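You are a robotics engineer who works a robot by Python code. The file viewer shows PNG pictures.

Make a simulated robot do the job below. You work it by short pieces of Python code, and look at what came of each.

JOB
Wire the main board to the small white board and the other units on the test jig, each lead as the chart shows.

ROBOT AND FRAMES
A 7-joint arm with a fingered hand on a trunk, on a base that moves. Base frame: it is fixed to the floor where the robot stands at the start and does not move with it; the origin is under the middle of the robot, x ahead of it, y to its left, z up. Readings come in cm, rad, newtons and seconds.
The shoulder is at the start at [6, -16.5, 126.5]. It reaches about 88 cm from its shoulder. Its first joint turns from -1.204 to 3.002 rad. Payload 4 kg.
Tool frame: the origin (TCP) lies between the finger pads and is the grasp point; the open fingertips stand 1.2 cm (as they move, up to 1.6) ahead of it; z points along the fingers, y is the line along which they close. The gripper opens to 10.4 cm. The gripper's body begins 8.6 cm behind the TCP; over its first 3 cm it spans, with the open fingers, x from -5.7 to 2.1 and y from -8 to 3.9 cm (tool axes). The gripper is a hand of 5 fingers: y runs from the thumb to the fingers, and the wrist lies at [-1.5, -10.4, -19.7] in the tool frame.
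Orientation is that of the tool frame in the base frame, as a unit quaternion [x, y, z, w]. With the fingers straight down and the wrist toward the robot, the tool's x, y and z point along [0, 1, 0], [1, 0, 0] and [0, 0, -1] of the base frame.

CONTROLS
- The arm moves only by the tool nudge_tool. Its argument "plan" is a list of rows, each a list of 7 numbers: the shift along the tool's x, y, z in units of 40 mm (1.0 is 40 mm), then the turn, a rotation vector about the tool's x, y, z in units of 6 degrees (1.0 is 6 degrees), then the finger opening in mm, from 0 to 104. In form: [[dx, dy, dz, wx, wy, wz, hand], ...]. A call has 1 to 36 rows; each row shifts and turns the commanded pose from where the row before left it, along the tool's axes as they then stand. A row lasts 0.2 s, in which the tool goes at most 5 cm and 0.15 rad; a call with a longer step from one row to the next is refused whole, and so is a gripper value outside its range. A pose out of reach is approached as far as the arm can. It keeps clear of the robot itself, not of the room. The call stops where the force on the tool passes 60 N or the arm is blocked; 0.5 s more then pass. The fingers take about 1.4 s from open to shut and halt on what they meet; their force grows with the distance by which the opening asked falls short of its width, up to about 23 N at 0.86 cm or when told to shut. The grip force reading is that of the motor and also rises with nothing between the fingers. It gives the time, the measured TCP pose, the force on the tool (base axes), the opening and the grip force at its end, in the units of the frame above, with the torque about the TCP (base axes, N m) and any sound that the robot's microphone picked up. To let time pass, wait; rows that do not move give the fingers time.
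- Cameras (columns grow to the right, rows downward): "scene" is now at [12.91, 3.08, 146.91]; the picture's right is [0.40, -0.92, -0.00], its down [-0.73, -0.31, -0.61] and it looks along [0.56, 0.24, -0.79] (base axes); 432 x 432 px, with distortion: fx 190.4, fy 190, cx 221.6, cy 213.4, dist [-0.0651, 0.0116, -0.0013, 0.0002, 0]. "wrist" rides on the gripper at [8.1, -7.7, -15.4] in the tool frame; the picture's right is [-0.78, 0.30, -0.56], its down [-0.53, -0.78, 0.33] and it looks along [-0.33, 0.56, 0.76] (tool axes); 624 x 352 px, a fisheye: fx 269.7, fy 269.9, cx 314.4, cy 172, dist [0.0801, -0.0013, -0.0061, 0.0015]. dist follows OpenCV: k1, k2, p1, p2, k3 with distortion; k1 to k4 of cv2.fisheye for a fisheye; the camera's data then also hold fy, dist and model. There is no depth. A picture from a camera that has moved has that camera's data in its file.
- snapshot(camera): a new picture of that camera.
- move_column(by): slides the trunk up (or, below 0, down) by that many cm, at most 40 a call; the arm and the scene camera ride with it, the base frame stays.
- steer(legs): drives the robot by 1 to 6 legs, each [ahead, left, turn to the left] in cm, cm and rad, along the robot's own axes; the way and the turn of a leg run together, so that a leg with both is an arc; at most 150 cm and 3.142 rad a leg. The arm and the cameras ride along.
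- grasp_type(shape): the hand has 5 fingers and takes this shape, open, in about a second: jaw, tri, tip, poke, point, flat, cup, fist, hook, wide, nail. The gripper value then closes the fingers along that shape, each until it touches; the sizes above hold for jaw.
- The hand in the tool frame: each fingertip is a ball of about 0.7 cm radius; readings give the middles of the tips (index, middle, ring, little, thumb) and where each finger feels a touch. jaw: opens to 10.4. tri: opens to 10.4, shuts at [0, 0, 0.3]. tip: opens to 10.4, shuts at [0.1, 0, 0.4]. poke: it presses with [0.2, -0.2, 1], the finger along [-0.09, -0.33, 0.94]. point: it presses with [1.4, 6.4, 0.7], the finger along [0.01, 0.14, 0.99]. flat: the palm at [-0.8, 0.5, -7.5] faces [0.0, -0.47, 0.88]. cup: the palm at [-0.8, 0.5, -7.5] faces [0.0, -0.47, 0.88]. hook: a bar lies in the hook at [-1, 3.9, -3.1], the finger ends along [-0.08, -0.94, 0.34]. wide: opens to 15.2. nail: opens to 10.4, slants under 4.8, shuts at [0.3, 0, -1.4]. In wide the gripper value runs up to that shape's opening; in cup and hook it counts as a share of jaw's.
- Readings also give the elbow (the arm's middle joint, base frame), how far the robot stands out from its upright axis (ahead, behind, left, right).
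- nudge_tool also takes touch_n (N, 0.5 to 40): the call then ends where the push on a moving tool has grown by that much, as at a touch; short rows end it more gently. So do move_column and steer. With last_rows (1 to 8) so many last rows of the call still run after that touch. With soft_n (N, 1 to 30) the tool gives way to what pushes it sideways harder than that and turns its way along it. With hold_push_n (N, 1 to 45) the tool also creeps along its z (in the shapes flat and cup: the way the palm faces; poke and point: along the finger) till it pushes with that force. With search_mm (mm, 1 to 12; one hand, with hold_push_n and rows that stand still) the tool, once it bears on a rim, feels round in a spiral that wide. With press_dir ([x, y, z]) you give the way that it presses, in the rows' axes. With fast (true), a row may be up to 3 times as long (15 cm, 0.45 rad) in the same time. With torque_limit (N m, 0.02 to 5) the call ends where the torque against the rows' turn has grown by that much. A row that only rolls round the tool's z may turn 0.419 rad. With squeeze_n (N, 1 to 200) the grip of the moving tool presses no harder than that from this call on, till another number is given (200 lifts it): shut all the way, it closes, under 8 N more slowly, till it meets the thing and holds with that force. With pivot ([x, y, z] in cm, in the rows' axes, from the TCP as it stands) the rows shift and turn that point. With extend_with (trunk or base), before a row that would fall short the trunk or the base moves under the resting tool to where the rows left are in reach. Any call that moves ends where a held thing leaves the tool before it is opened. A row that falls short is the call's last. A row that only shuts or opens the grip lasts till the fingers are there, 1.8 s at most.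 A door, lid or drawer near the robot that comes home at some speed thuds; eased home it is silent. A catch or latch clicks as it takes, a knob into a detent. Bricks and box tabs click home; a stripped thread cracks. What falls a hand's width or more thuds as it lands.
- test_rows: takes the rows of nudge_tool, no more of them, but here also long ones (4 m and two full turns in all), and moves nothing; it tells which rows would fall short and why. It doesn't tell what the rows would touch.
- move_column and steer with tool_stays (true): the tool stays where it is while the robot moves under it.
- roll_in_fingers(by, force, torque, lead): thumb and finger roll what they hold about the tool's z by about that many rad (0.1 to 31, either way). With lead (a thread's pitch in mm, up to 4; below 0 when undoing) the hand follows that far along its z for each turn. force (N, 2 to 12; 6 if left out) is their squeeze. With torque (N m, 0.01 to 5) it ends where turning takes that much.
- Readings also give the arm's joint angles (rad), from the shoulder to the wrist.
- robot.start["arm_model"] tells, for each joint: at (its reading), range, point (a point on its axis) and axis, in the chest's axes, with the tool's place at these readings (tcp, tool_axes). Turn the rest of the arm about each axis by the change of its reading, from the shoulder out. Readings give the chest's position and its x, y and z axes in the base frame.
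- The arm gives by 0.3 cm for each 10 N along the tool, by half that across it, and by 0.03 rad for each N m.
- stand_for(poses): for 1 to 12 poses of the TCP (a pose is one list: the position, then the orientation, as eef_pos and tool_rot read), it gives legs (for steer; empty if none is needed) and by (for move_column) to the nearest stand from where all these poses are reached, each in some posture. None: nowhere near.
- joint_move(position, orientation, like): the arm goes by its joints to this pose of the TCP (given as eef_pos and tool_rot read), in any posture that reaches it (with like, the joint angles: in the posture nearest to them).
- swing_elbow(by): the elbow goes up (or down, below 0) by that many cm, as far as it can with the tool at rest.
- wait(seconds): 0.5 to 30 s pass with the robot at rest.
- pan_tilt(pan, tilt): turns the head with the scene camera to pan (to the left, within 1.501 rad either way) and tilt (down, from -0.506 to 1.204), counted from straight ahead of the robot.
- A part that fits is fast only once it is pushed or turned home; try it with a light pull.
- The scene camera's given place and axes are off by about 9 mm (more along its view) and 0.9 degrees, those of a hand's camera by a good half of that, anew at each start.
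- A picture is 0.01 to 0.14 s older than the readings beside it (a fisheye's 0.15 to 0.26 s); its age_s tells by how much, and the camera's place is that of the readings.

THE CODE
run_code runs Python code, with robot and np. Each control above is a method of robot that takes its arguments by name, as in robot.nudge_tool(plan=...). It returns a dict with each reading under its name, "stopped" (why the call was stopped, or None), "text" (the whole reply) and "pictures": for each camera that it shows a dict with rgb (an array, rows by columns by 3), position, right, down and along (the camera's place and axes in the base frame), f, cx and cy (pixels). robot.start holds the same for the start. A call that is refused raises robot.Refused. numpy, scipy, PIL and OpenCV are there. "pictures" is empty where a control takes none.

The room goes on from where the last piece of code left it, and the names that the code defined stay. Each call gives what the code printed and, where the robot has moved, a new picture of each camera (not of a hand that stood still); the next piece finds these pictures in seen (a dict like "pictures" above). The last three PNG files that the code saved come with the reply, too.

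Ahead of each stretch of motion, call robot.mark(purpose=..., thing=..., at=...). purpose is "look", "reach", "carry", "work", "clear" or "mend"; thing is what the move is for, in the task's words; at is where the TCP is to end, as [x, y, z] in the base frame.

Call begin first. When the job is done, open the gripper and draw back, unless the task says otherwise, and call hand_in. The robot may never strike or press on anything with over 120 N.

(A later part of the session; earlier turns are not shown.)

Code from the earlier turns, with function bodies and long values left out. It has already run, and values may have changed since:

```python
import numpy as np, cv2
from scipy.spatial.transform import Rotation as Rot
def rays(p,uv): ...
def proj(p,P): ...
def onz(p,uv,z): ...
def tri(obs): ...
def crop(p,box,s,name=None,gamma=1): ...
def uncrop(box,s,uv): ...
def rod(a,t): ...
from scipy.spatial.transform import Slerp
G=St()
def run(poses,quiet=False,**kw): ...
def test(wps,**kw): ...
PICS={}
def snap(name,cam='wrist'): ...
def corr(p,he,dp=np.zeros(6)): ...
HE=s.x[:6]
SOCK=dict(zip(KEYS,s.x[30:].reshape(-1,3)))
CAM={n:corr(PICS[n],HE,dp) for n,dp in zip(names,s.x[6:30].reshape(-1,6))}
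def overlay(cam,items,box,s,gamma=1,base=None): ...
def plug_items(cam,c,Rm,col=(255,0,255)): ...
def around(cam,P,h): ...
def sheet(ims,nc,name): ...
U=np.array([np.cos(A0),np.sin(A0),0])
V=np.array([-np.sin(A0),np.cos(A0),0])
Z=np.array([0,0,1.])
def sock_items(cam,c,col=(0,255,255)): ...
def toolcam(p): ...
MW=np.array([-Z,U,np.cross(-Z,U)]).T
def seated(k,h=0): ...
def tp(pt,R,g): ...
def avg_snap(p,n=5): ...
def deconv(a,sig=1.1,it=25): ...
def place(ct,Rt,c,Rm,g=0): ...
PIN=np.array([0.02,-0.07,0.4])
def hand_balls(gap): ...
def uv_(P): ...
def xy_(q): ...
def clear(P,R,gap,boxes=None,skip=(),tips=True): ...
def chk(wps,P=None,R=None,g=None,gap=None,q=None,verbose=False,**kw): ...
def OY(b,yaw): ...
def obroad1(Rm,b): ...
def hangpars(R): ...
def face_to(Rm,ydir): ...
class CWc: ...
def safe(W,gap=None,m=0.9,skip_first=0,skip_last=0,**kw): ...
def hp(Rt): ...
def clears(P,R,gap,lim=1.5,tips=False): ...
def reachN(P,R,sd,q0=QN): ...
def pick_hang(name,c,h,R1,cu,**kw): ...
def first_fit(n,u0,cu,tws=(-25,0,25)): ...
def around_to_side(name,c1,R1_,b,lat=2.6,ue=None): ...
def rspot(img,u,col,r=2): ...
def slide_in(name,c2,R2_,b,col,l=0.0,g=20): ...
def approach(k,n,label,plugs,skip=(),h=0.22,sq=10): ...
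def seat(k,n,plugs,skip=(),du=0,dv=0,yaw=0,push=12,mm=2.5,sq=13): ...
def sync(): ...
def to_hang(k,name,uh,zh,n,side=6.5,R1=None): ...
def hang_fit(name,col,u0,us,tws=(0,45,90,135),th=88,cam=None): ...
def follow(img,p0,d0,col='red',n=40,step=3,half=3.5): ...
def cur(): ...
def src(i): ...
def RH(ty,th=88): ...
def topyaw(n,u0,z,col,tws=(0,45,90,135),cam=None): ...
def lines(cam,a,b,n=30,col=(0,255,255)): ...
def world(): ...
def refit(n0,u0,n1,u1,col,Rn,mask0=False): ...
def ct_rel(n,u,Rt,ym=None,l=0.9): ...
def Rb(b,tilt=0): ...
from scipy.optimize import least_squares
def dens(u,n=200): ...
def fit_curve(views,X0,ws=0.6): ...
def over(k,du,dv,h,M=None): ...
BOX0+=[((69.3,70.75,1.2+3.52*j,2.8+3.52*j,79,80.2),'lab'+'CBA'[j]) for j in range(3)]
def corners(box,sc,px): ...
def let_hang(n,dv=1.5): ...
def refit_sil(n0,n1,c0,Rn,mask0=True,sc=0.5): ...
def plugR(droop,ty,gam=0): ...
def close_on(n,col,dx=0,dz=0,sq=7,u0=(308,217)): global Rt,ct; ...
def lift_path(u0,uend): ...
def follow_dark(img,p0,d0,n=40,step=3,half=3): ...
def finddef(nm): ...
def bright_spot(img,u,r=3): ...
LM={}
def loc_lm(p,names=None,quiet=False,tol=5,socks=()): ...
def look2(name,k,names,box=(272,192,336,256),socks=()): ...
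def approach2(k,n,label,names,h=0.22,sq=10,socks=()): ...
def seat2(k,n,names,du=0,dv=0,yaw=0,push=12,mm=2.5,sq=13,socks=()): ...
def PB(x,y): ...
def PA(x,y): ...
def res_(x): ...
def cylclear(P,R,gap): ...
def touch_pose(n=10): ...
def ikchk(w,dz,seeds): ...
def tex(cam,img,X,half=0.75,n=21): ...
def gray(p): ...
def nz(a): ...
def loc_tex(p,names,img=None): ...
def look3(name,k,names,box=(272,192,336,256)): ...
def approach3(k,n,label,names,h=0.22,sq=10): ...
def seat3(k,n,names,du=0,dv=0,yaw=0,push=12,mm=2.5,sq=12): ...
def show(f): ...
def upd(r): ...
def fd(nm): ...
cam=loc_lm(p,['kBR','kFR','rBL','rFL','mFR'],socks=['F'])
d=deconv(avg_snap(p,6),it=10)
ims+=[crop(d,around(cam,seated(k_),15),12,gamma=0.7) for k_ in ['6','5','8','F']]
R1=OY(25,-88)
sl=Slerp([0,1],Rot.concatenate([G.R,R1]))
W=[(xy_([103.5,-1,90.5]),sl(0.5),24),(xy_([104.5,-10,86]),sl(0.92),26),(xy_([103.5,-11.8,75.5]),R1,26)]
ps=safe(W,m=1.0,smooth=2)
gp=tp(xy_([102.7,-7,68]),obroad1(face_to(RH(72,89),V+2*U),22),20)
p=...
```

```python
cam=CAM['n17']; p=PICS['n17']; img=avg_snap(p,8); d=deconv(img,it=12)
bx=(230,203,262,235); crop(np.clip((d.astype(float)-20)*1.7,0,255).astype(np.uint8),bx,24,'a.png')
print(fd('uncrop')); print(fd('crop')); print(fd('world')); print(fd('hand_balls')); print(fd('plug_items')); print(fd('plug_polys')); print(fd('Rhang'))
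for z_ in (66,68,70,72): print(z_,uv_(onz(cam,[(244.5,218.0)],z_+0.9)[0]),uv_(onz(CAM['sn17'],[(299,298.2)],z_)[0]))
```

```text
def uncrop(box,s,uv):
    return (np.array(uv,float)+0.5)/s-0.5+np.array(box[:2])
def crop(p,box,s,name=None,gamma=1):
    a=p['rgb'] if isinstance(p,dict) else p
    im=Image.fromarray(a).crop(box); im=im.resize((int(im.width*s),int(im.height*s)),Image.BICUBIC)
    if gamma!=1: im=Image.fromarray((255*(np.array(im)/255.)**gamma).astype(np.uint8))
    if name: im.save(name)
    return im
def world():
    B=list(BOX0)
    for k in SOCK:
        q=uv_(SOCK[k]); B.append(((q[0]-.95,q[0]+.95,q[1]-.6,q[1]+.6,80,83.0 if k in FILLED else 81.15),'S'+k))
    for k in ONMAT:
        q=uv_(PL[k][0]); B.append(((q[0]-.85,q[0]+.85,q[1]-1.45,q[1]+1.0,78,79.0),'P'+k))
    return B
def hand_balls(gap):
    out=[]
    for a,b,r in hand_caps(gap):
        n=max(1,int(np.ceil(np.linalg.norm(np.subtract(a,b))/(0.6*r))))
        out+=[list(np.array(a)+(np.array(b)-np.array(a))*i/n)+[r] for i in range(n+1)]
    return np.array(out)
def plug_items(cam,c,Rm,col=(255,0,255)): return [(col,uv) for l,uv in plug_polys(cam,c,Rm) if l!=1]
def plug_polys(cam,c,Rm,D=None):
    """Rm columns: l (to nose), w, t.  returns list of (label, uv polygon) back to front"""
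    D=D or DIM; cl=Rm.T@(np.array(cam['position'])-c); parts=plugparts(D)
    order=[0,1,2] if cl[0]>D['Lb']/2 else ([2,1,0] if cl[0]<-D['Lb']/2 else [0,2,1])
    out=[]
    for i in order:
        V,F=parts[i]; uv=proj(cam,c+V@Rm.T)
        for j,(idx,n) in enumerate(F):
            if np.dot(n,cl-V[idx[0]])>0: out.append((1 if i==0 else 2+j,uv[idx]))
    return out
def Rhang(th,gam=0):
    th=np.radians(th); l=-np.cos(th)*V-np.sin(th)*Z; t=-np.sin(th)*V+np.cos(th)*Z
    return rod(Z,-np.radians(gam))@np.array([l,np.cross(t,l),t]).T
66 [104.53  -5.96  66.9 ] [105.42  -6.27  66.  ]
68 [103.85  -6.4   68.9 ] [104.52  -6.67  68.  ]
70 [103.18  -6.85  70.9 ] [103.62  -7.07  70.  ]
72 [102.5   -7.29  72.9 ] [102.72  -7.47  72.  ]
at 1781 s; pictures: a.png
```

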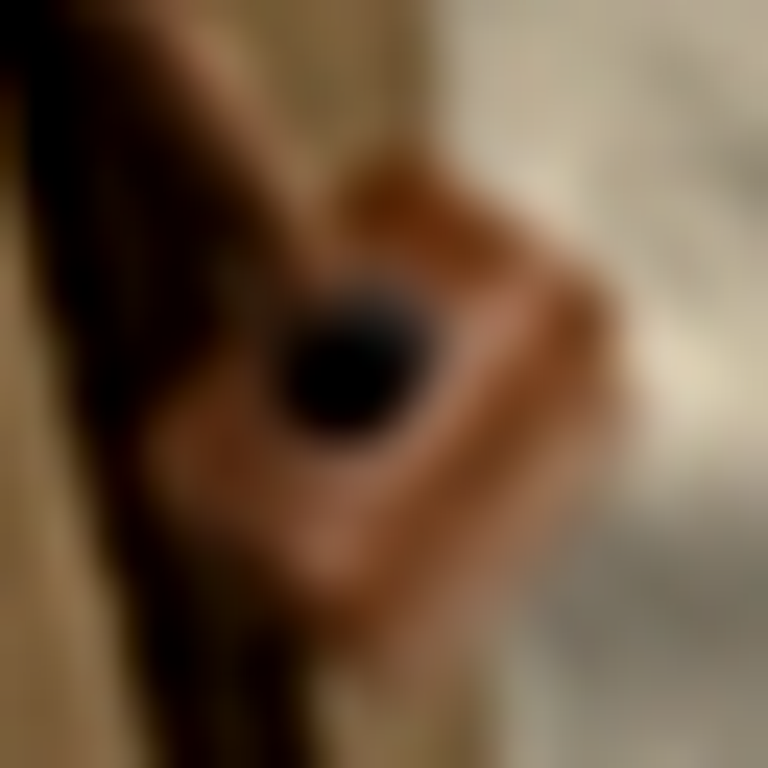

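```python
obs=uncrop(bx,24,[(400,145),(580,275),(325,600),(140,440),(630,385),(385,685),(352,368)])
def mp(c_,R_):
    s=np.sign(R_[:,1]@U); w=R_[:,1]*s*0.795; t=R_[:,2]*np.sign(R_[:,2]@V)*0.42; l=R_[:,0]*0.68
    return np.array([c_-l+w+t,c_-l+w-t,c_-l-w-t,c_-l-w+t,c_+l+w-t,c_+l-w-t,c_-l*1.33])
for z_ in (66,68,70,72):
    R0_=RH(0,85); X0_=onz(cam,[(244.5,218.0)],z_+0.9)[0]-0.9*Z
    f=lambda x:np.r_[((proj(cam,mp(x[:3],rod(x[3:]/max(np.linalg.norm(x[3:]),1e-9),np.linalg.norm(x[3:]))@R0_))-obs)*np.array([1,1,1,1,.5,.5,1.5])[:,None]).ravel(),(x[2]-z_)*10]
    o=least_squares(f,np.r_[X0_,1e-3,1e-3,1e-3]); R_=Rot.from_rotvec(o.x[3:]).as_matrix()@R0_; print(z_,uv_(o.x[:3]),hangpars(R_),round(np.sqrt(np.mean(o.fun**2)),2))
print([ (b_,n_) for b_,n_ in BOX0 if n_ in('slab','apron','leg','bench','rail','plate') or b_[2]<0])
for z_,u_,v_ in ((68,103.9,-6.6),(70,103.2,-7.0)):
  for ty in (-25,-10,0,10,25,40):
    row=[]
    for th in (88,100,110):
        Rg=obroad1(face_to(RH(ty,th),V),22); row.append(clear(*tp(xy_([u_,v_,z_]),Rg,20)))
    print(z_,ty,row)
```

```text
66 [104.72  -5.99  66.02] droop 79 gam -62 t-yaw -16 t_z 0.04 0.69
68 [104.04  -6.41  68.01] droop 80 gam -68 t-yaw -15 t_z 0.02 0.44
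70 [103.37  -6.83  69.99] droop 81 gam -76 t-yaw -14 t_z -0.00 0.52
72 [102.68  -7.24  71.96] droop 83 gam -89 t-yaw -13 t_z -0.03 0.96
[((40.4, 190, -4.2, 46, 74.9, np.float64(78.10090587685224)), 'slab'), ((43.5, 50, -1.2000000000000002, 6, 0, 75), 'leg1'), ((68.5, 111, -2.3, 25.5, 78, 79.2), 'plate'), ((78.4, 93.4, -1.6, 2.2, 79, 80.3), 'keyb'), ((79, 88.8, -0.5, 1.3, 79, 81.2), 'keys'), ((95.2, 101, -1.6, 2, 79, 80.3), 'recv'), ((99, 101, -0.7, 1.2, 79, 81.5), 'recv2'), ((102.4, 110.5, -1.4, 3, 79, 80.3), 'mains'), ((106.8, 110.3, -1, 2.4, 79, 82.5), 'switch'), ((111.5, 150, -1, 25, 78, 81.5), 'neigh')]
68 -25 [(-0.91, 'slab', [1.1, 3.0, -6.6]), (0.15, 'slab', [1.0, 3.0, -5.9]), (0.92, 'slab', [0.8, 3.2, -4.7])]
68 -10 [(-1.58, 'slab', [1.2, 2.9, -7.2]), (-0.35, 'slab', [1.0, 3.0, -5.9]), (0.58, 'slab', [0.9, 3.1, -5.3])]
68 0 [(-1.6, 'slab', [0.8, 2.0, -8.0]), (-0.62, 'slab', [1.0, 3.0, -5.9]), (0.35, 'slab', [0.9, 3.1, -5.3])]
68 10 [(-1.99, 'slab', [0.8, 2.0, -8.0]), (-1.17, 'slab', [-4.2, 2.0, -8.0]), (-0.25, 'slab', [-4.2, 2.0, -8.0])]
68 25 [(-2.4, 'slab', [0.8, 2.0, -8.0]), (-1.93, 'slab', [-1.6, 2.0, -8.0]), (-1.29, 'slab', [-4.2, 2.0, -8.0])]
68 40 [(-3.01, 'slab', [-3.8, -1.2, -10.0]), (-2.29, 'slab', [-3.9, -0.4, -9.5]), (-1.85, 'slab', [-1.6, 2.0, -8.0])]
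70 -25 [(-0.89, 'slab', [0.8, 3.2, -4.7]), (-0.12, 'slab', [0.7, 3.2, -4.0]), (0.39, 'slab', [0.6, 3.3, -3.4])]
70 -10 [(-1.38, 'slab', [0.9, 3.1, -5.3]), (-0.57, 'slab', [0.7, 3.2, -4.0]), (0.03, 'slab', [0.6, 3.3, -3.4])]
70 0 [(-1.66, 'slab', [0.9, 3.1, -5.3]), (-0.79, 'slab', [0.7, 3.2, -4.0]), (-0.15, 'slab', [0.6, 3.3, -3.4])]
70 10 [(-2.33, 'slab', [-4.2, 2.0, -8.0]), (-1.1, 'slab', [-4.6, 2.7, -7.4]), (-0.27, 'slab', [0.6, 3.3, -3.4])]
70 25 [(-3.09, 'slab', [-4.1, 1.2, -8.5]), (-2.7, 'slab', [-4.2, 2.0, -8.0]), (-1.8, 'slab', [-4.6, 2.7, -7.4])]
70 40 [(-3.09, 'slab', [-4.1, 1.2, -8.5]), (-3.22, 'slab', [-4.2, 2.0, -8.0]), (-3.21, 'slab', [-4.2, 2.0, -8.0])]
at 1781 s; pictures: none, as the robot has not moved
```

```python
print(fd('hand_caps'))
def solve_top(z_):
    R0_=RH(0,85); X0_=onz(cam,[(244.5,218.0)],z_+0.9)[0]-0.9*Z
    f=lambda x:np.r_[((proj(cam,mp(x[:3],Rot.from_rotvec(x[3:]).as_matrix()@R0_))-obs)*np.array([1,1,1,1,.5,.5,1.5])[:,None]).ravel(),(x[2]-z_)*10]
    o=least_squares(f,np.r_[X0_,1e-3,1e-3,1e-3]); return o.x[:3],face_to(Rot.from_rotvec(o.x[3:]).as_matrix()@R0_,V)
cg,Rtrue=solve_top(69); print(uv_(cg),hangpars(Rtrue))
def gripR(Rtrue,b,dy,dt):
    R_=rod(Z,np.radians(dy))@Rtrue; w_=R_[:,1]*np.sign(R_[:,1]@U); R_=rod(w_,np.radians(dt))@R_; return obroad1(R_,b)
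for b in (22,28):
  for dy in (0,-10,-18):
    for dt in (0,6,12):
        Rg=gripR(Rtrue,b,dy,dt); y_=Rg.apply([0,1.,0])
        print(b,dy,dt,hp(Rg.inv().as_matrix()@Rtrue),[clear(*tp(cg-(g_/20-0.5)*y_,Rg,g_))[0] for g_ in (18,24,32,40)],[clear(*tp(cg-(g_/20-0.5)*y_,Rg,8))[0] for g_ in (18,24,32,40)])
```

```text
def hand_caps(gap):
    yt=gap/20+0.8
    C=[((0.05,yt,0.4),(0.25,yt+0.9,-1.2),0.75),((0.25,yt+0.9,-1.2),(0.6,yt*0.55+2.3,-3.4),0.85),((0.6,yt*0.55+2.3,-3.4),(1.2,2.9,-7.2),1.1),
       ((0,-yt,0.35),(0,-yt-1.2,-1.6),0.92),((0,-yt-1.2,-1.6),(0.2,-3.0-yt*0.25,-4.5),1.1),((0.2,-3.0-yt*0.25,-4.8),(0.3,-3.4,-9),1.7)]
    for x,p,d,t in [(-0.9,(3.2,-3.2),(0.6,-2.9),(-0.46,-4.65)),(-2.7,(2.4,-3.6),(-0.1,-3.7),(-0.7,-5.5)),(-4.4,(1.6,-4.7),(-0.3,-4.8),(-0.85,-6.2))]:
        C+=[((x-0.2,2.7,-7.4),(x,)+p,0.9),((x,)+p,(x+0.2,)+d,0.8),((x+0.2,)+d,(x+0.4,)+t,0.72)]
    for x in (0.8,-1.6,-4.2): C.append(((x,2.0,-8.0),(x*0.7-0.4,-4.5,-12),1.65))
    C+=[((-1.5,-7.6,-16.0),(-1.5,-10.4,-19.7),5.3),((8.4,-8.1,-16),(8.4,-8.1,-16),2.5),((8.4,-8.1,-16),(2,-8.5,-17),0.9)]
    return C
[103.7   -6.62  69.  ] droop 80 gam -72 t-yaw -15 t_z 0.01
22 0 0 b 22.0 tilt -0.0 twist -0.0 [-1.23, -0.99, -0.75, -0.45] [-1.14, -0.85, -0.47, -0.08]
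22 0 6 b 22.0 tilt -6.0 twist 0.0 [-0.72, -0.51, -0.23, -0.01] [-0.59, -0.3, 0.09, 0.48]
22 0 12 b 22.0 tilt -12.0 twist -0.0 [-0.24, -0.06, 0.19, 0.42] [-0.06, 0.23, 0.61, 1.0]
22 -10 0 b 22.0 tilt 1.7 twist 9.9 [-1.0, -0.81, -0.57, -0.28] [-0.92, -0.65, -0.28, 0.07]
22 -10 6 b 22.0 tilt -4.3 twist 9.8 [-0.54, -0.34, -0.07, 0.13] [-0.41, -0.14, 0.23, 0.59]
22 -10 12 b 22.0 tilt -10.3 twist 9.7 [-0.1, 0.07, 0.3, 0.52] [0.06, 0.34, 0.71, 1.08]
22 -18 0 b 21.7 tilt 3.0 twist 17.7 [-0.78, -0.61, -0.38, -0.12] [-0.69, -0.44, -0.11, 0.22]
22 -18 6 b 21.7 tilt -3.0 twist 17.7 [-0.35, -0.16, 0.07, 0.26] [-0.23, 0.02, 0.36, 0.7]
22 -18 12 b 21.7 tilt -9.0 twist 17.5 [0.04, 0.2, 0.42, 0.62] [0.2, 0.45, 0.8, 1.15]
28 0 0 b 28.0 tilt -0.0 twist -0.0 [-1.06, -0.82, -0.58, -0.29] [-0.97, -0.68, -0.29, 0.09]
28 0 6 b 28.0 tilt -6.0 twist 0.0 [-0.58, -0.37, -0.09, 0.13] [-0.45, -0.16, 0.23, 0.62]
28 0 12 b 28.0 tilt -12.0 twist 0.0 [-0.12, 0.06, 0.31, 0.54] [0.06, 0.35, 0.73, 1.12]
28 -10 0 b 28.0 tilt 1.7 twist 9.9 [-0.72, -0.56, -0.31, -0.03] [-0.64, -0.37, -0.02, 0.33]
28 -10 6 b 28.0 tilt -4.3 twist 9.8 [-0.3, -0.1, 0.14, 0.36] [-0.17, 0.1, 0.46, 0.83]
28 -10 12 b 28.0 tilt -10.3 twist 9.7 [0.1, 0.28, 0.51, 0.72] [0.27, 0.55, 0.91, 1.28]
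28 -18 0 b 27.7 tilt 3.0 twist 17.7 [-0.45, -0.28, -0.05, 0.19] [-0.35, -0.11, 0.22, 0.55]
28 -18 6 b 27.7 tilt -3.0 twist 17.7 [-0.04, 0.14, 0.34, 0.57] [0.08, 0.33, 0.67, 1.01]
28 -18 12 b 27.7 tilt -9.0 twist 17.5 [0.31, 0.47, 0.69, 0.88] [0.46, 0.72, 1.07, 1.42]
at 1781 s; pictures: none, as the robot has not moved
```

```python
sync(); G.g=26
Rg=gripR(Rtrue,26,-3,13); print(hp(Rg.inv().as_matrix()@Rtrue)); wv=Rtrue[:,1]*np.sign(Rtrue[:,1]@U); y_=Rg.apply([0,1.,0])
pre=tp(cg+3.0*wv-0.7*y_+0.3*Z,Rg,25); print(uv_(pre[0]),clear(*pre))
sl=Slerp([0,1],Rot.concatenate([G.R,Rg]))
W=[(xy_([106.5,-11.5,72.5]),sl(0.55),26),(xy_([107.6,-9.6,70.2]),sl(0.92),25),pre]
ps=safe(W,m=0.7,v=1.8,smooth=1.5); chk(W)
for t_ in (3,2,1,0): print(t_,clear(*tp(cg+t_*wv-0.45*y_,Rg,20)))
print(test(W+[tp(cg,Rg,20)])[:60])
# nearest pass to the hanging plug
print([round(float(np.min(np.linalg.norm(p_+r_.apply(hand_balls(g_)[:,:3])-cg,axis=1)-hand_balls(g_)[:,3])),1) for p_,r_,g_ in ps] if ps else None)
```

```text
b 26.0 tilt -12.5 twist 2.9
[106.51  -8.07  70.03] (0.55, 'slab', [0.6, 3.4, -3.4])
rows 13 clear [6.63, 6.39, 6.1, 5.83, 5.44, 5.08, 4.64, 3.95, 3.23, 2.55, 1.7, 0.86, 0.55] every row is in reach NOT RUN
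rows 12 clear [6.62, 6.37, 6.06, 5.74, 5.33, 4.93, 4.34, 3.59, 2.83, 1.88, 1.0, 0.55] min (0.55, 'slab', [0.6, 3.4, -3.4]) arm (15.7, 'slab') ik 6.55 margin 0.05 q [-0.21  0.9  -0.73  1.12 -1.57 -0.32  2.95]
3 (0.52, 'slab', [0.7, 3.2, -4.0])
2 (0.35, 'slab', [0.7, 3.2, -4.0])
1 (0.18, 'slab', [0.8, 3.2, -4.7])
0 (-0.02, 'slab', [0.8, 3.2, -4.7])
every row is in reach
fingertips at the last pose, as now be
None
at 1781 s; pictures: scene, wrist
```

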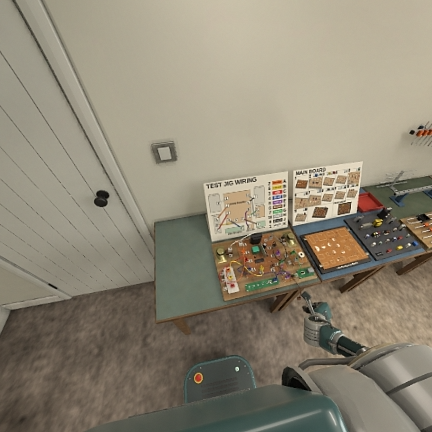

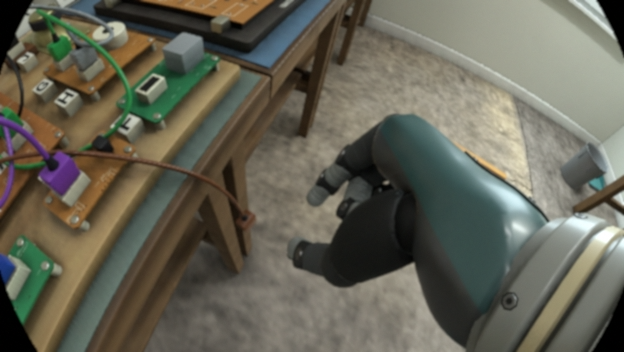

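```python
c16=CAM['n16']; c17_=corr(PICS['n17'],HE,np.r_[0.1,0,0,0,0,0]); c17_['rgb']=img.astype(np.uint8)
print('F in n17',proj(c17_,SOCK['F']))
def boxlines(cm,b,col=(255,0,255)):
    u0,u1,v0,v1,z0,z1=b; out=[]
    for z_ in (z0,z1): out.append((col,proj(cm,xy_(np.array([[u0,v0,z_],[u1,v0,z_],[u1,v1,z_],[u0,v1,z_]])))))
    return out
sw=(106.8,110.3,-1,2.4,80.3,82.5)
ba=(322,280,412,340); bb=(115,20,225,130)
sheet([overlay(c16,boxlines(c16,sw)+sock_items(c16,SOCK['F'],(0,255,0)),ba,10,0.8,base=deconv(PICS['n16']['rgb'].astype(float),it=5)),overlay(c17_,boxlines(c17_,sw)+sock_items(c17_,SOCK['F'],(0,255,0)),bb,8,0.8,base=d)],2,'a.png')
us=np.linspace(92,112.5,12)
ex=[(col,np.r_[proj(c17_,xy_(np.c_[us,np.full(12,-4.2),np.full(12,z_)])),proj(c17_,xy_(np.c_[us,np.full(12,-4.2),np.full(12,z_)]))[::-1]]) for col,z_ in (((255,0,255),78.1),((0,255,255),74.9))]
overlay(c17_,ex,(60,40,330,352),4,0.7,base=d).save('b.png')
```

```text
F in n17 [[150.16  83.86]]
at 1781 s; pictures: a.png, b.png
```

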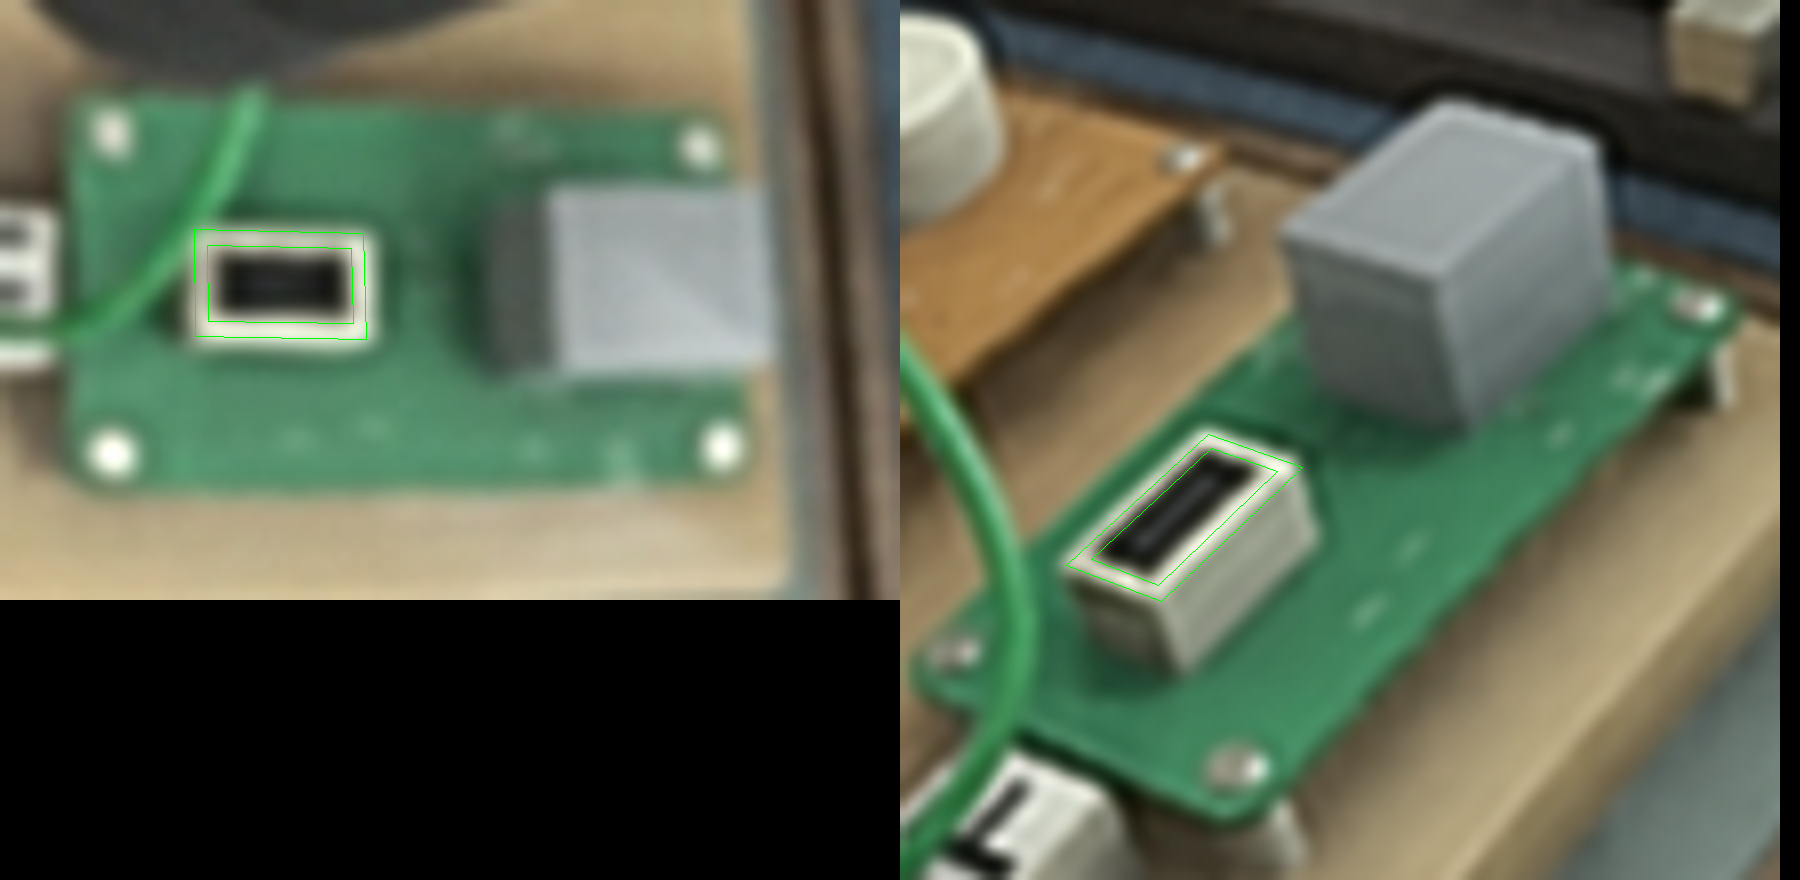

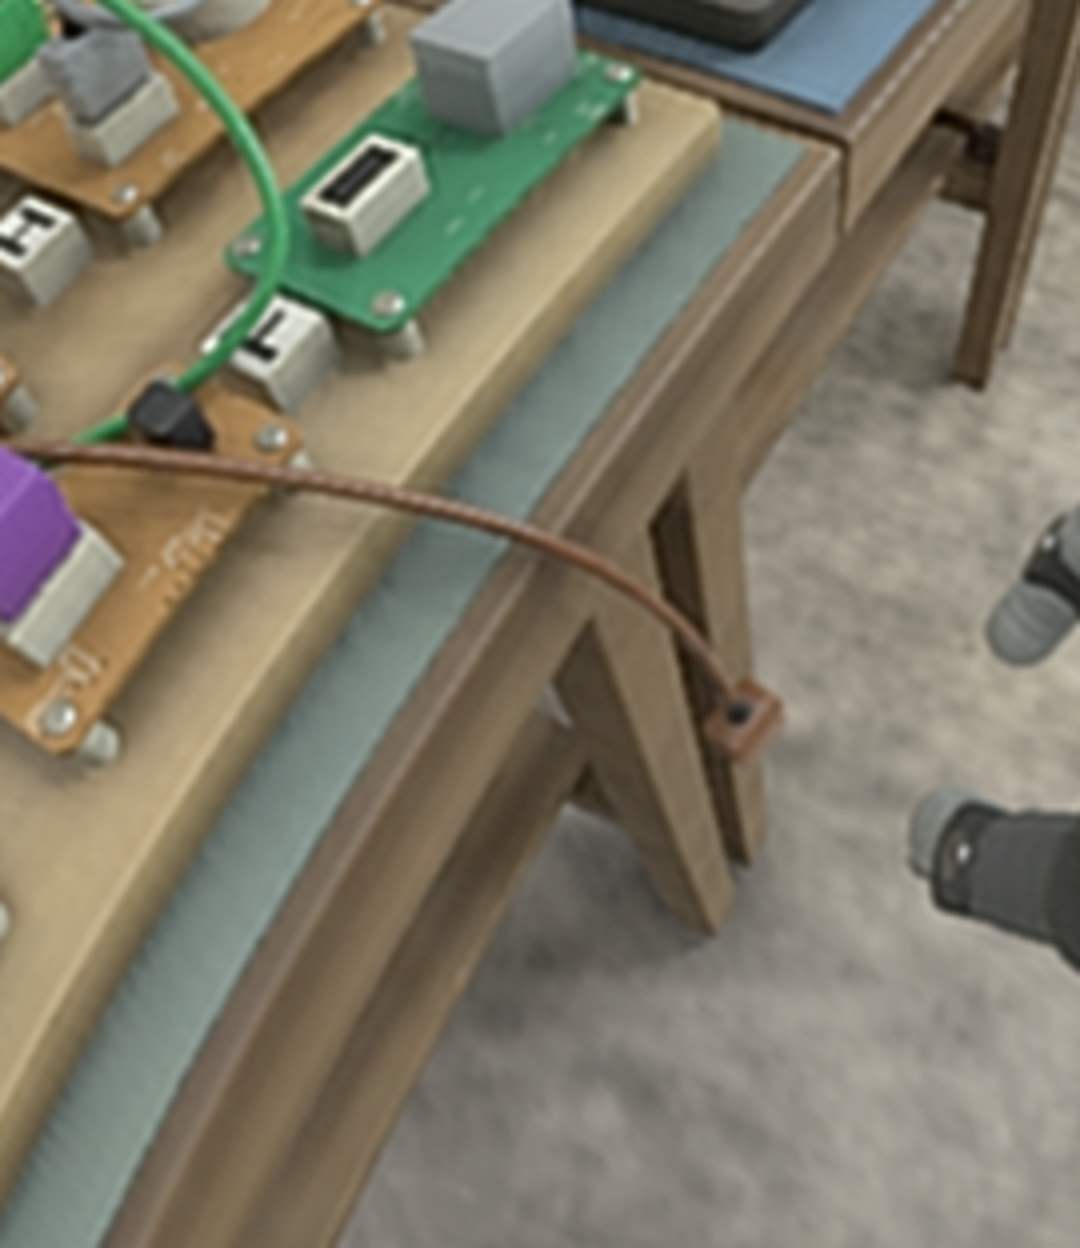

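```python
A=uncrop(ba,10,[(552,188),(557,375),(772,362),(765,195),(495,375),(112,133),(112,455),(700,146),(722,447)]); B=uncrop(bb,8,[(383,232),(538,277),(693,148),(545,100),(572,428),(52,652),(336,768),(742,275),(797,305)])
for n_,a,b in zip(['tBL','tFL','tFR','tBR','bFL','sBL','sFL','sBR','sFR'],A,B):
    X,e=tri([(c16,a),(c17_,b)]); print(n_,uv_(X),np.round(e,1).tolist())
    if n_ in('sBL','sFL','sFR'): LM[n_]=onz(c16,[a],80.35)[0]; print('   ',uv_(LM[n_]))
b4=(60,40,330,352)
for px_ in [(835,152),(560,530),(330,870),(140,1230)]: print('top edge',uv_(onz(c17_,uncrop(b4,4,[px_]),78.1)[0]))
for px_ in [(835,240),(690,465),(590,620),(400,920),(230,1230)]:
    d_=rays(c17_,uncrop(b4,4,[px_])[0])[0]; X=c17_['position']+d_*((xy_([0,-4.2,0])-c17_['position'])@V)/(d_@V); print('lower edge',uv_(X))
print(uv_(c17_['position']),fd('xy_'),fd('uv_'))
```

```text
tBL [107.66   1.59  82.05] [[-0.1, -0.0], [0.1, -0.1]]
tFL [107.55  -0.27  82.17] [[-0.1, -0.1], [0.2, -0.1]]
tFR [109.92  -0.16  82.08] [[-0.5, -0.3], [0.6, -0.4]]
tBR [109.94   1.53  82.16] [[-0.5, -0.3], [0.7, -0.4]]
bFL [107.7   -0.12  80.4 ] [[0.2, 0.1], [-0.3, 0.2]]
sBL [103.56   2.31  80.4 ] [[-0.3, -0.1], [0.3, -0.3]]
    [103.6    2.31  80.35]
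sFL [103.57  -0.93  80.41] [[-0.3, -0.1], [0.4, -0.3]]
    [103.62  -0.93  80.35]
sBR [112.13   2.26  78.15] [[5.7, 4.0], [-8.4, 4.1]]
sFR [110.22  -0.9   80.39] [[-0.2, -0.1], [0.3, -0.2]]
    [110.26  -0.91  80.35]
top edge [112.59  -4.43  78.1 ]
top edge [102.35  -4.51  78.1 ]
top edge [96.26 -4.32 78.1 ]
top edge [90.77 -4.37 78.1 ]
lower edge [113.48  -4.2   74.7 ]
lower edge [106.55  -4.2   74.24]
lower edge [102.6   -4.2   74.27]
lower edge [96.21 -4.2  74.76]
lower edge [90.56 -4.2  75.03]
[ 95.89 -11.68  92.76] def xy_(q): return q[0]*U+q[1]*V+q[2]*Z def uv_(P): P=np.array(P,float); return np.stack([P@U,P@V,P[...,2]],-1)
at 1781 s; pictures: none, as the robot has not moved
```

```python
BOX0=[((107.5,110.0,-0.3,1.7,79,82.15),'switch') if n_=='switch' else (((40.4,190,-4.3,46,74.8,78.1),'slab') if n_=='slab' else (b_,n_)) for b_,n_ in BOX0]
sync(); G.g=26
Rg=gripR(Rtrue,26,-3,13); y_=Rg.apply([0,1.,0])
pre=tp(cg+3.0*wv-1.3*y_+0.2*Z,Rg,24); print(uv_(pre[0]),clear(*pre))
sl=Slerp([0,1],Rot.concatenate([G.R,Rg]))
W=[(xy_([106.3,-11.8,72.5]),sl(0.55),26),(xy_([107.2,-10.0,70.4]),sl(0.92),25),pre]
ps=safe(W,m=0.8,v=1.8,smooth=1.5)
if ps:
    print([round(float(np.min(np.linalg.norm(p_+r_.apply(hand_balls(g_)[:,:3])-cg,axis=1)-hand_balls(g_)[:,3])),1) for p_,r_,g_ in ps])
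    r=run(ps,touch_n=4); sync(); p=snap('tmp'); p=snap('n18'); s=snap('sn18','scene'); u_=proj(corr(p,HE),cg-0.9*Rtrue[:,0])[0]; print(u_)
    sheet([crop(deconv(avg_snap(p,5),it=8),(230,140,380,290),6,gamma=0.7),crop(s,(265,255,355,345),10,gamma=0.7)],2,'a.png')
```

```text
[106.35  -8.64  69.8 ] (1.05, 'slab', [0.6, 3.4, -3.4])
rows 12 clear [6.54, 6.32, 6.06, 5.79, 5.43, 5.08, 4.51, 3.74, 3.0, 2.16, 1.34, 1.05] every row is in reach OK
[7.5, 7.1, 6.7, 6.3, 6.0, 5.8, 5.3, 4.8, 4.3, 3.6, 2.7, 2.4]
t 1785.8 | eef_pos [106.69, -3.55, 69.53] | tool_rot [0.097, 0.98, 0.121, -0.124] | wrist_force [0.9, -0.3, -0.1] | wrist_torque [0.02, 0.0, -0.02] | finger_gap 2.15 | grip_force 0.2 | joint angles [-0.157, 0.452, 0.347, 0.63, -0.991, 0.677, 1.417] | elbow [93.06, -31.36, 109.88]
   >> None ["joints allow a turn about the tool's z of: [0.524, -0.175]"]
   err [ 0.05  0.08 -0.27] [-0.03 -0.43 -0.21]
[271.29 184.87]
at 1786 s; pictures: scene, wrist, a.png
```

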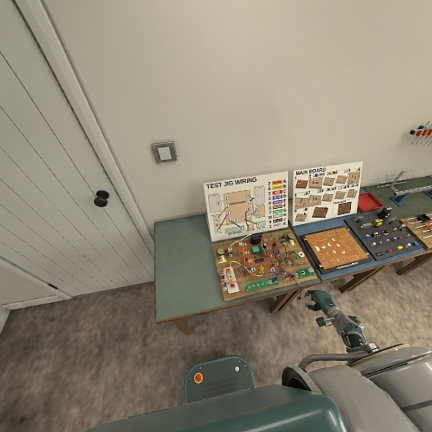

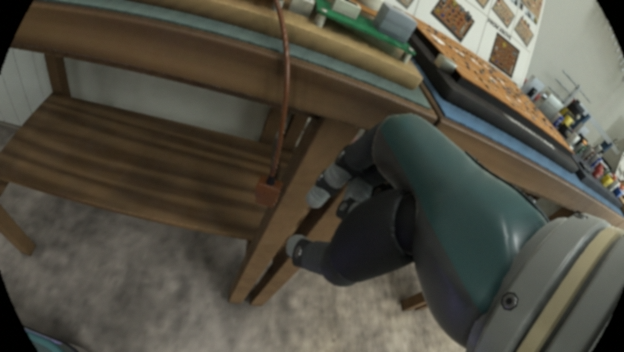

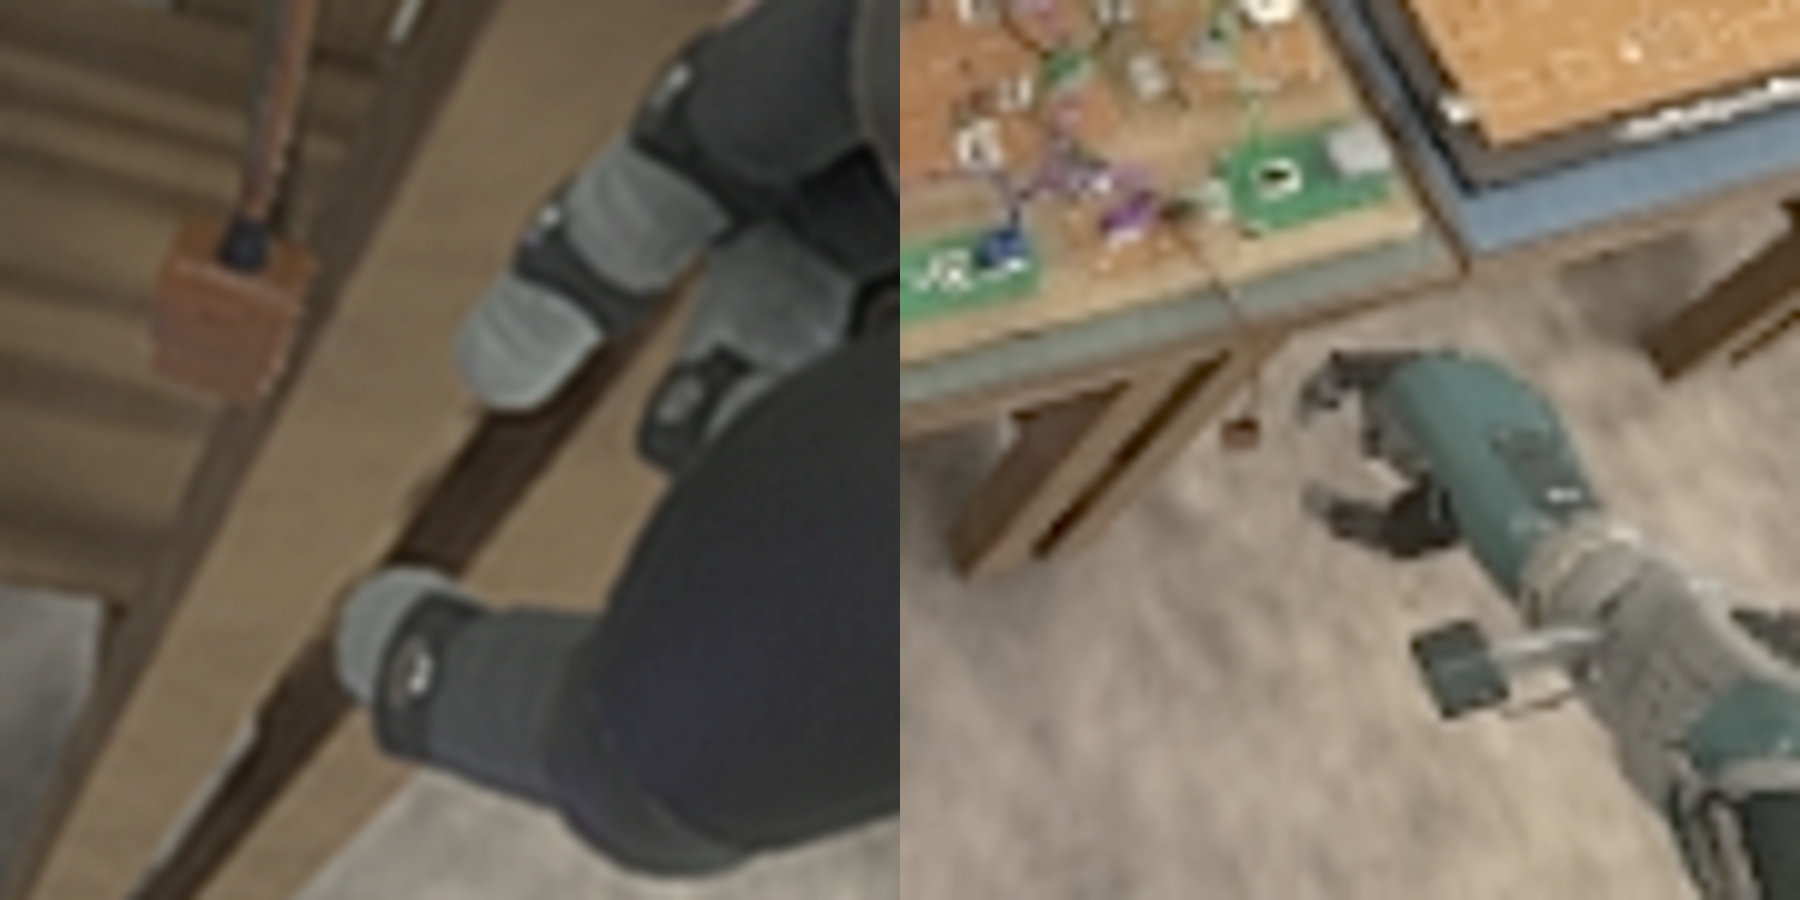

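```python
img18=avg_snap(PICS['n18'],12); d18=deconv(img18,it=14); bx2=(248,170,292,214)
c18_=corr(PICS['n18'],HE,np.r_[0.1,0,0,0,0,0]); c18_['rgb']=img18.astype(np.uint8)
e=np.clip((d18.astype(float)-15)*3.0,0,255).astype(np.uint8); rg=d18[...,0].astype(float)-d18[...,1]; rg=np.clip((rg-5)*8,0,255).astype(np.uint8)
sheet([crop(e,bx2,20),crop(np.dstack([rg]*3),bx2,20)],2,'a.png')
X,e_=tri([(c17_,uncrop(bx,24,[(352,368)])[0]),(c18_,(270.2,180.6))]); print(uv_(X),e_)
```

```text
[103.43  -6.73  70.48] [array([ 0. , -0.1]), array([-0.1,  0. ])]
at 1786 s; pictures: a.png
```

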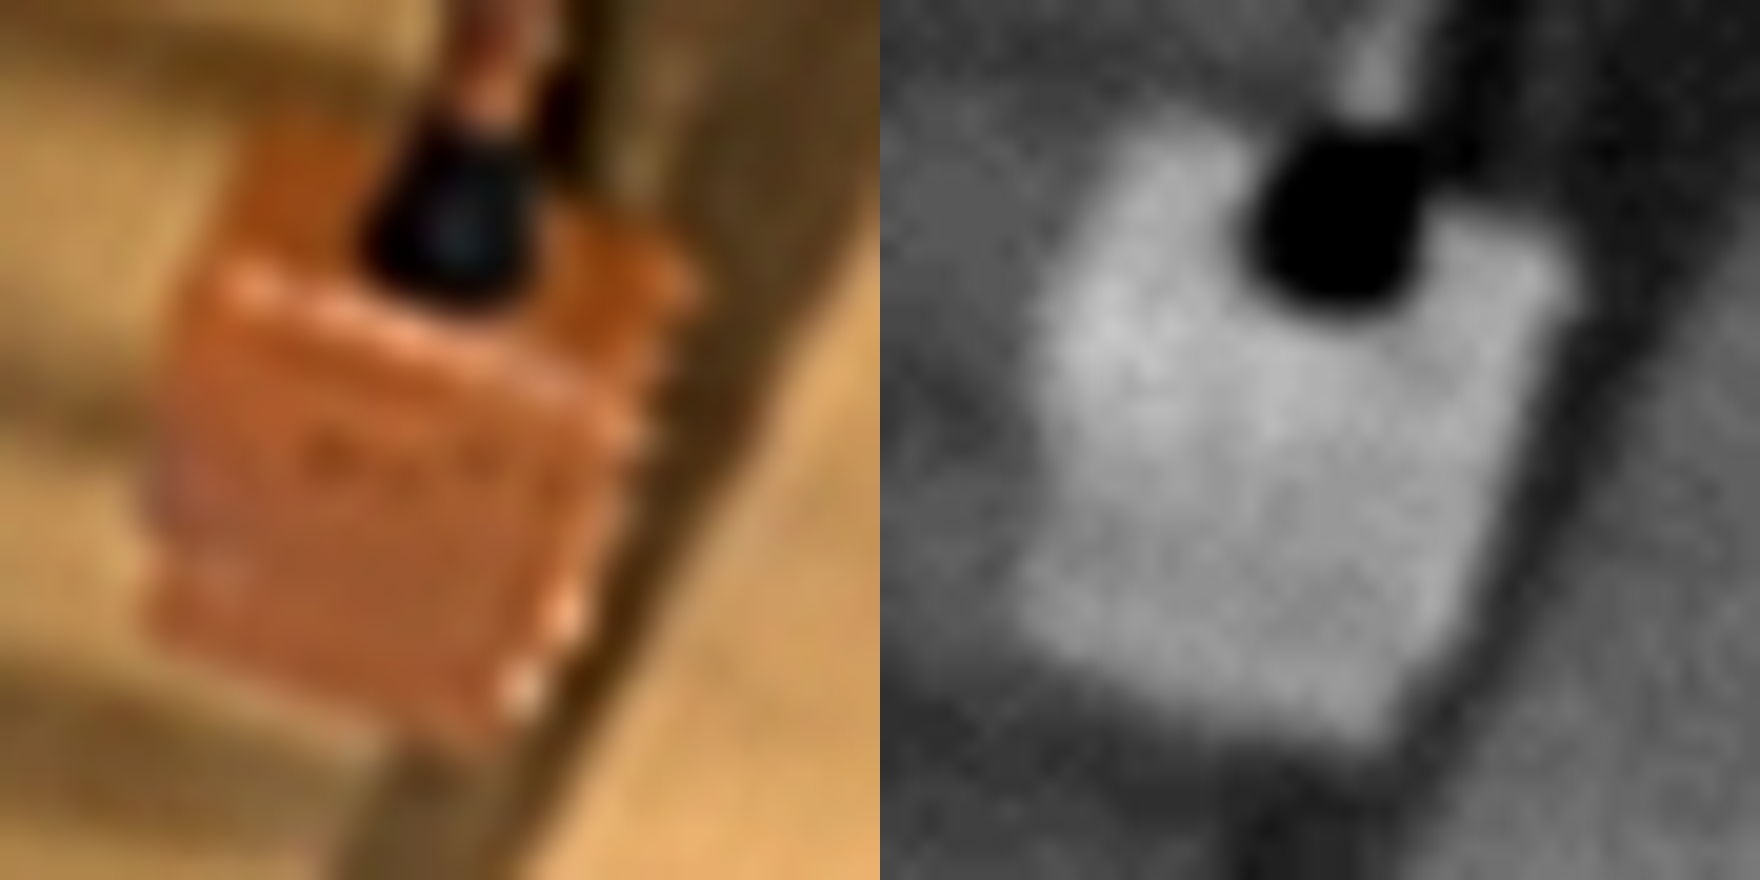

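```python
obs2=uncrop(bx2,20,[(700,250),(635,420),(190,275),(255,95),(505,760),(140,635),(460,220)])
def mp2(c_,R_):
    s=np.sign(R_[:,1]@U); w=R_[:,1]*s; t=R_[:,2]*np.sign(R_[:,2]@V); l=R_[:,0]; m=mp(c_,R_); m[4]=c_+1.39*l+0.7*w-0.29*t; m[5]=c_+1.39*l-0.7*w-0.29*t; return m
R0_=Rtrue.copy(); wt=np.array([1,1,1,1,.5,.5,1.5])[:,None]
def f(x):
    R_=Rot.from_rotvec(x[3:]).as_matrix()@R0_; return np.r_[((proj(c17_,mp(x[:3],R_))-obs)*wt).ravel(),((proj(c18_,mp2(x[:3],R_))-obs2)*np.array([1,1,1,1,1,1,1.5])[:,None]).ravel()]
o=least_squares(f,np.r_[cg,0,0,0]); cg=o.x[:3]; Rtrue=Rot.from_rotvec(o.x[3:]).as_matrix()@R0_; print(uv_(cg),hangpars(Rtrue),np.sqrt(np.mean(o.fun**2)),uv_(Rtrue[:,0]))
sheet([overlay(c17_,plug_items(c17_,cg,Rtrue),bx,22,0.7,base=d),overlay(c18_,plug_items(c18_,cg,Rtrue),bx2,16,0.6,base=d18)],2,'a.png')
for b in (24,30):
  for dy in (0,-5):
    for dt in (10,14,18):
        Rg=gripR(Rtrue,b,dy,dt); y_=Rg.apply([0,1.,0])
        print(b,dy,dt,hp(Rg.inv().as_matrix()@Rtrue),[clear(*tp(cg-(g_/20-0.5)*y_,Rg,g_))[0] for g_ in (18,24,32)],[clear(*tp(cg-(g_/20-0.5)*y_,Rg,8))[0] for g_ in (18,24,32)])
for b in (20,26,32,38):
    Rt_=Rb(b); ct_=np.array([0,-0.05,0.7]); print(b,clears(*place(ct_,Rt_,seated('F',-0.2),MW)[:2],8,lim=2,tips=False))
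print(PIN,G.r['fingertips'])
```

```text
[103.53  -6.77  69.6 ] droop 84 gam -52 t-yaw -13 t_z 0.05 0.4214242998356466 [ 0.09 -0.07 -0.99]
24 0 10 b 24.0 tilt -10.0 twist -0.0 [-0.55, -0.37, -0.18] [-0.37, -0.08, 0.31]
24 0 14 b 24.0 tilt -14.0 twist -0.0 [-0.32, -0.16, 0.05] [-0.1, 0.19, 0.58]
24 0 18 b 24.0 tilt -18.0 twist -0.0 [-0.04, 0.12, 0.31] [0.19, 0.48, 0.87]
24 -5 10 b 24.2 tilt -9.5 twist 4.9 [-0.43, -0.28, -0.09] [-0.25, 0.03, 0.41]
24 -5 14 b 24.2 tilt -13.5 twist 4.9 [-0.22, -0.07, 0.14] [-0.0, 0.28, 0.66]
24 -5 18 b 24.2 tilt -17.5 twist 4.8 [0.06, 0.21, 0.37] [0.28, 0.56, 0.95]
30 0 10 b 30.0 tilt -10.0 twist -0.0 [-0.45, -0.27, -0.06] [-0.27, 0.02, 0.41]
30 0 14 b 30.0 tilt -14.0 twist -0.0 [-0.21, -0.05, 0.15] [0.01, 0.3, 0.69]
30 0 18 b 30.0 tilt -18.0 twist -0.0 [0.05, 0.21, 0.4] [0.27, 0.57, 0.96]
30 -5 10 b 30.2 tilt -9.5 twist 4.9 [-0.29, -0.12, 0.06] [-0.11, 0.17, 0.55]
30 -5 14 b 30.2 tilt -13.5 twist 4.9 [-0.08, 0.07, 0.28] [0.14, 0.42, 0.8]
30 -5 18 b 30.2 tilt -17.5 twist 4.8 [0.18, 0.33, 0.49] [0.4, 0.69, 1.07]
20 {'switch': (1.51, [0.0, -2.2, -1.2]), 'SF': (1.82, [0.0, -2.2, -1.2])}
26 {'switch': (1.34, [0.0, -2.2, -1.2]), 'SF': (1.76, [0.0, -2.2, -1.2])}
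32 {'switch': (1.02, [-2.6, 1.2, -3.6]), 'neigh': (1.49, [-4.4, 1.6, -4.7]), 'SF': (1.68, [0.0, -2.2, -1.2])}
38 {'mains': (1.93, [0.0, -2.2, -1.2]), 'switch': (0.54, [-2.6, 1.2, -3.6]), 'neigh': (0.79, [-4.4, 1.6, -4.7]), 'SF': (1.59, [0.0, -2.2, -1.2])}
[ 0.02 -0.07  0.4 ] [[0.04, 1.88, 0.37], [-0.91, -0.4, -4.7], [-2.55, -0.75, -5.54], [-3.57, -0.89, -6.21], [0.04, -2.01, 0.29]]
at 1786 s; pictures: a.png
```

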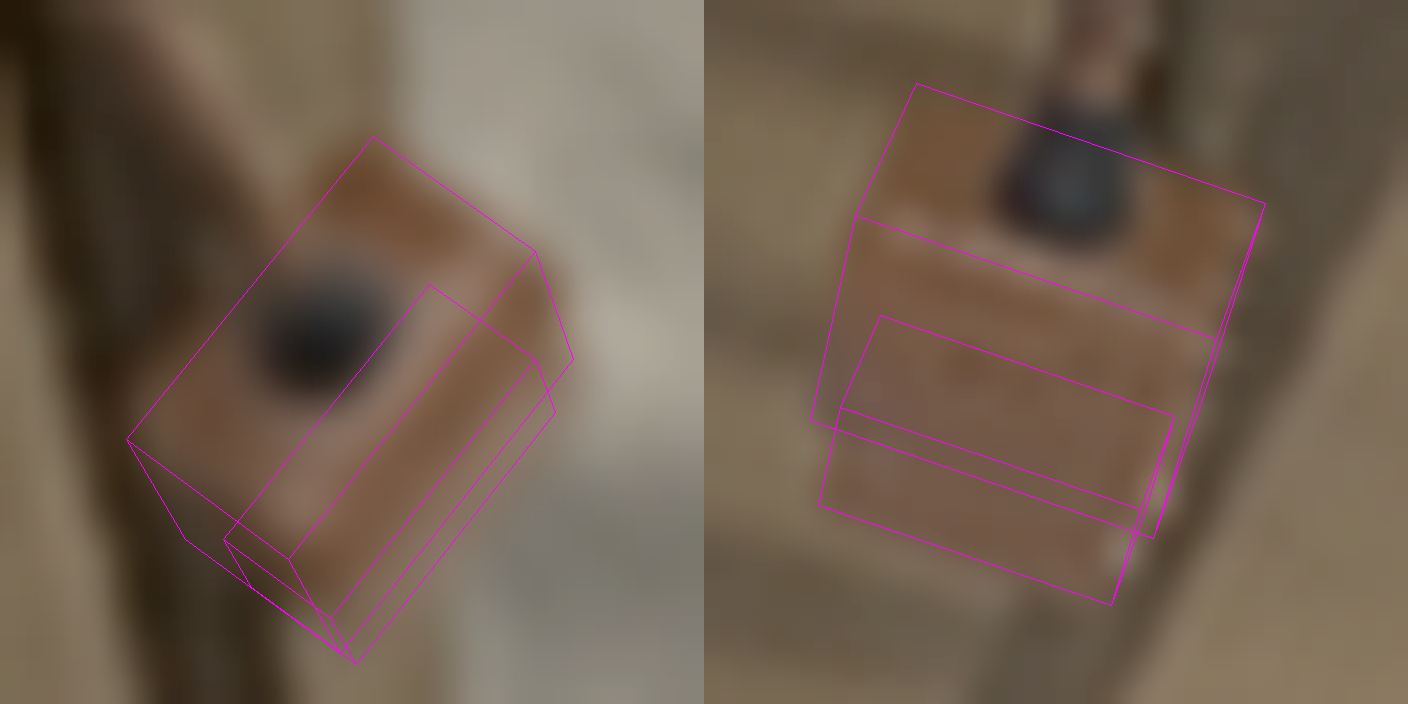

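```python
p=PICS['n18']; tc=toolcam(p); im=crop(np.clip(d18.astype(float)*1.6,0,255).astype(np.uint8),(290,95,450,255),6,gamma=0.8)
from PIL import ImageDraw
dr=ImageDraw.Draw(im)
for B_ in hand_balls(21.6):
    if B_[1]>1 and B_[0]>-0.3:
        u_=proj(tc,B_[:3])[0]; rr=B_[3]/np.linalg.norm(B_[:3]-tc['position'])*270*6; x_,y_2=(u_-np.array([290,95])+0.5)*6; dr.ellipse([x_-rr,y_2-rr,x_+rr,y_2+rr],outline=(255,0,255))
im.save('a.png')
for u_,xs in (((321.3,177),(0.8,1.0)),((342.7,153.3),(1.2,1.5))):
    d_=rays(tc,u_)[0]; print([ (tc['position']+d_*(x_-tc['position'][0])/d_[0]).round(2) for x_ in xs])
s=CAM['sn17']; s2=dict(s); s2['rgb']=avg_snap(PICS['sn18'],1) if False else PICS['sn18']['rgb']
im=crop(PICS['sn18'],(295,275,345,325),18,gamma=0.7); dr=ImageDraw.Draw(im)
for B_ in hand_balls(21.6):
    if B_[1]>1 and B_[0]>-0.3:
        X=G.P+G.R.apply(B_[:3]); u_=proj(s,X)[0]; rr=B_[3]/np.linalg.norm(X-s['position'])*190*18; x_,y_2=(u_-np.array([295,275])+0.5)*18; dr.ellipse([x_-rr,y_2-rr,x_+rr,y_2+rr],outline=(255,0,255))
im.save('b.png')
```

```text
[array([ 0.8 ,  2.71, -1.1 ]), array([ 1.  ,  2.41, -1.51])]
[array([ 1.2 ,  3.31, -3.68]), array([ 1.5 ,  2.81, -4.22])]
at 1786 s; pictures: a.png, b.png
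```

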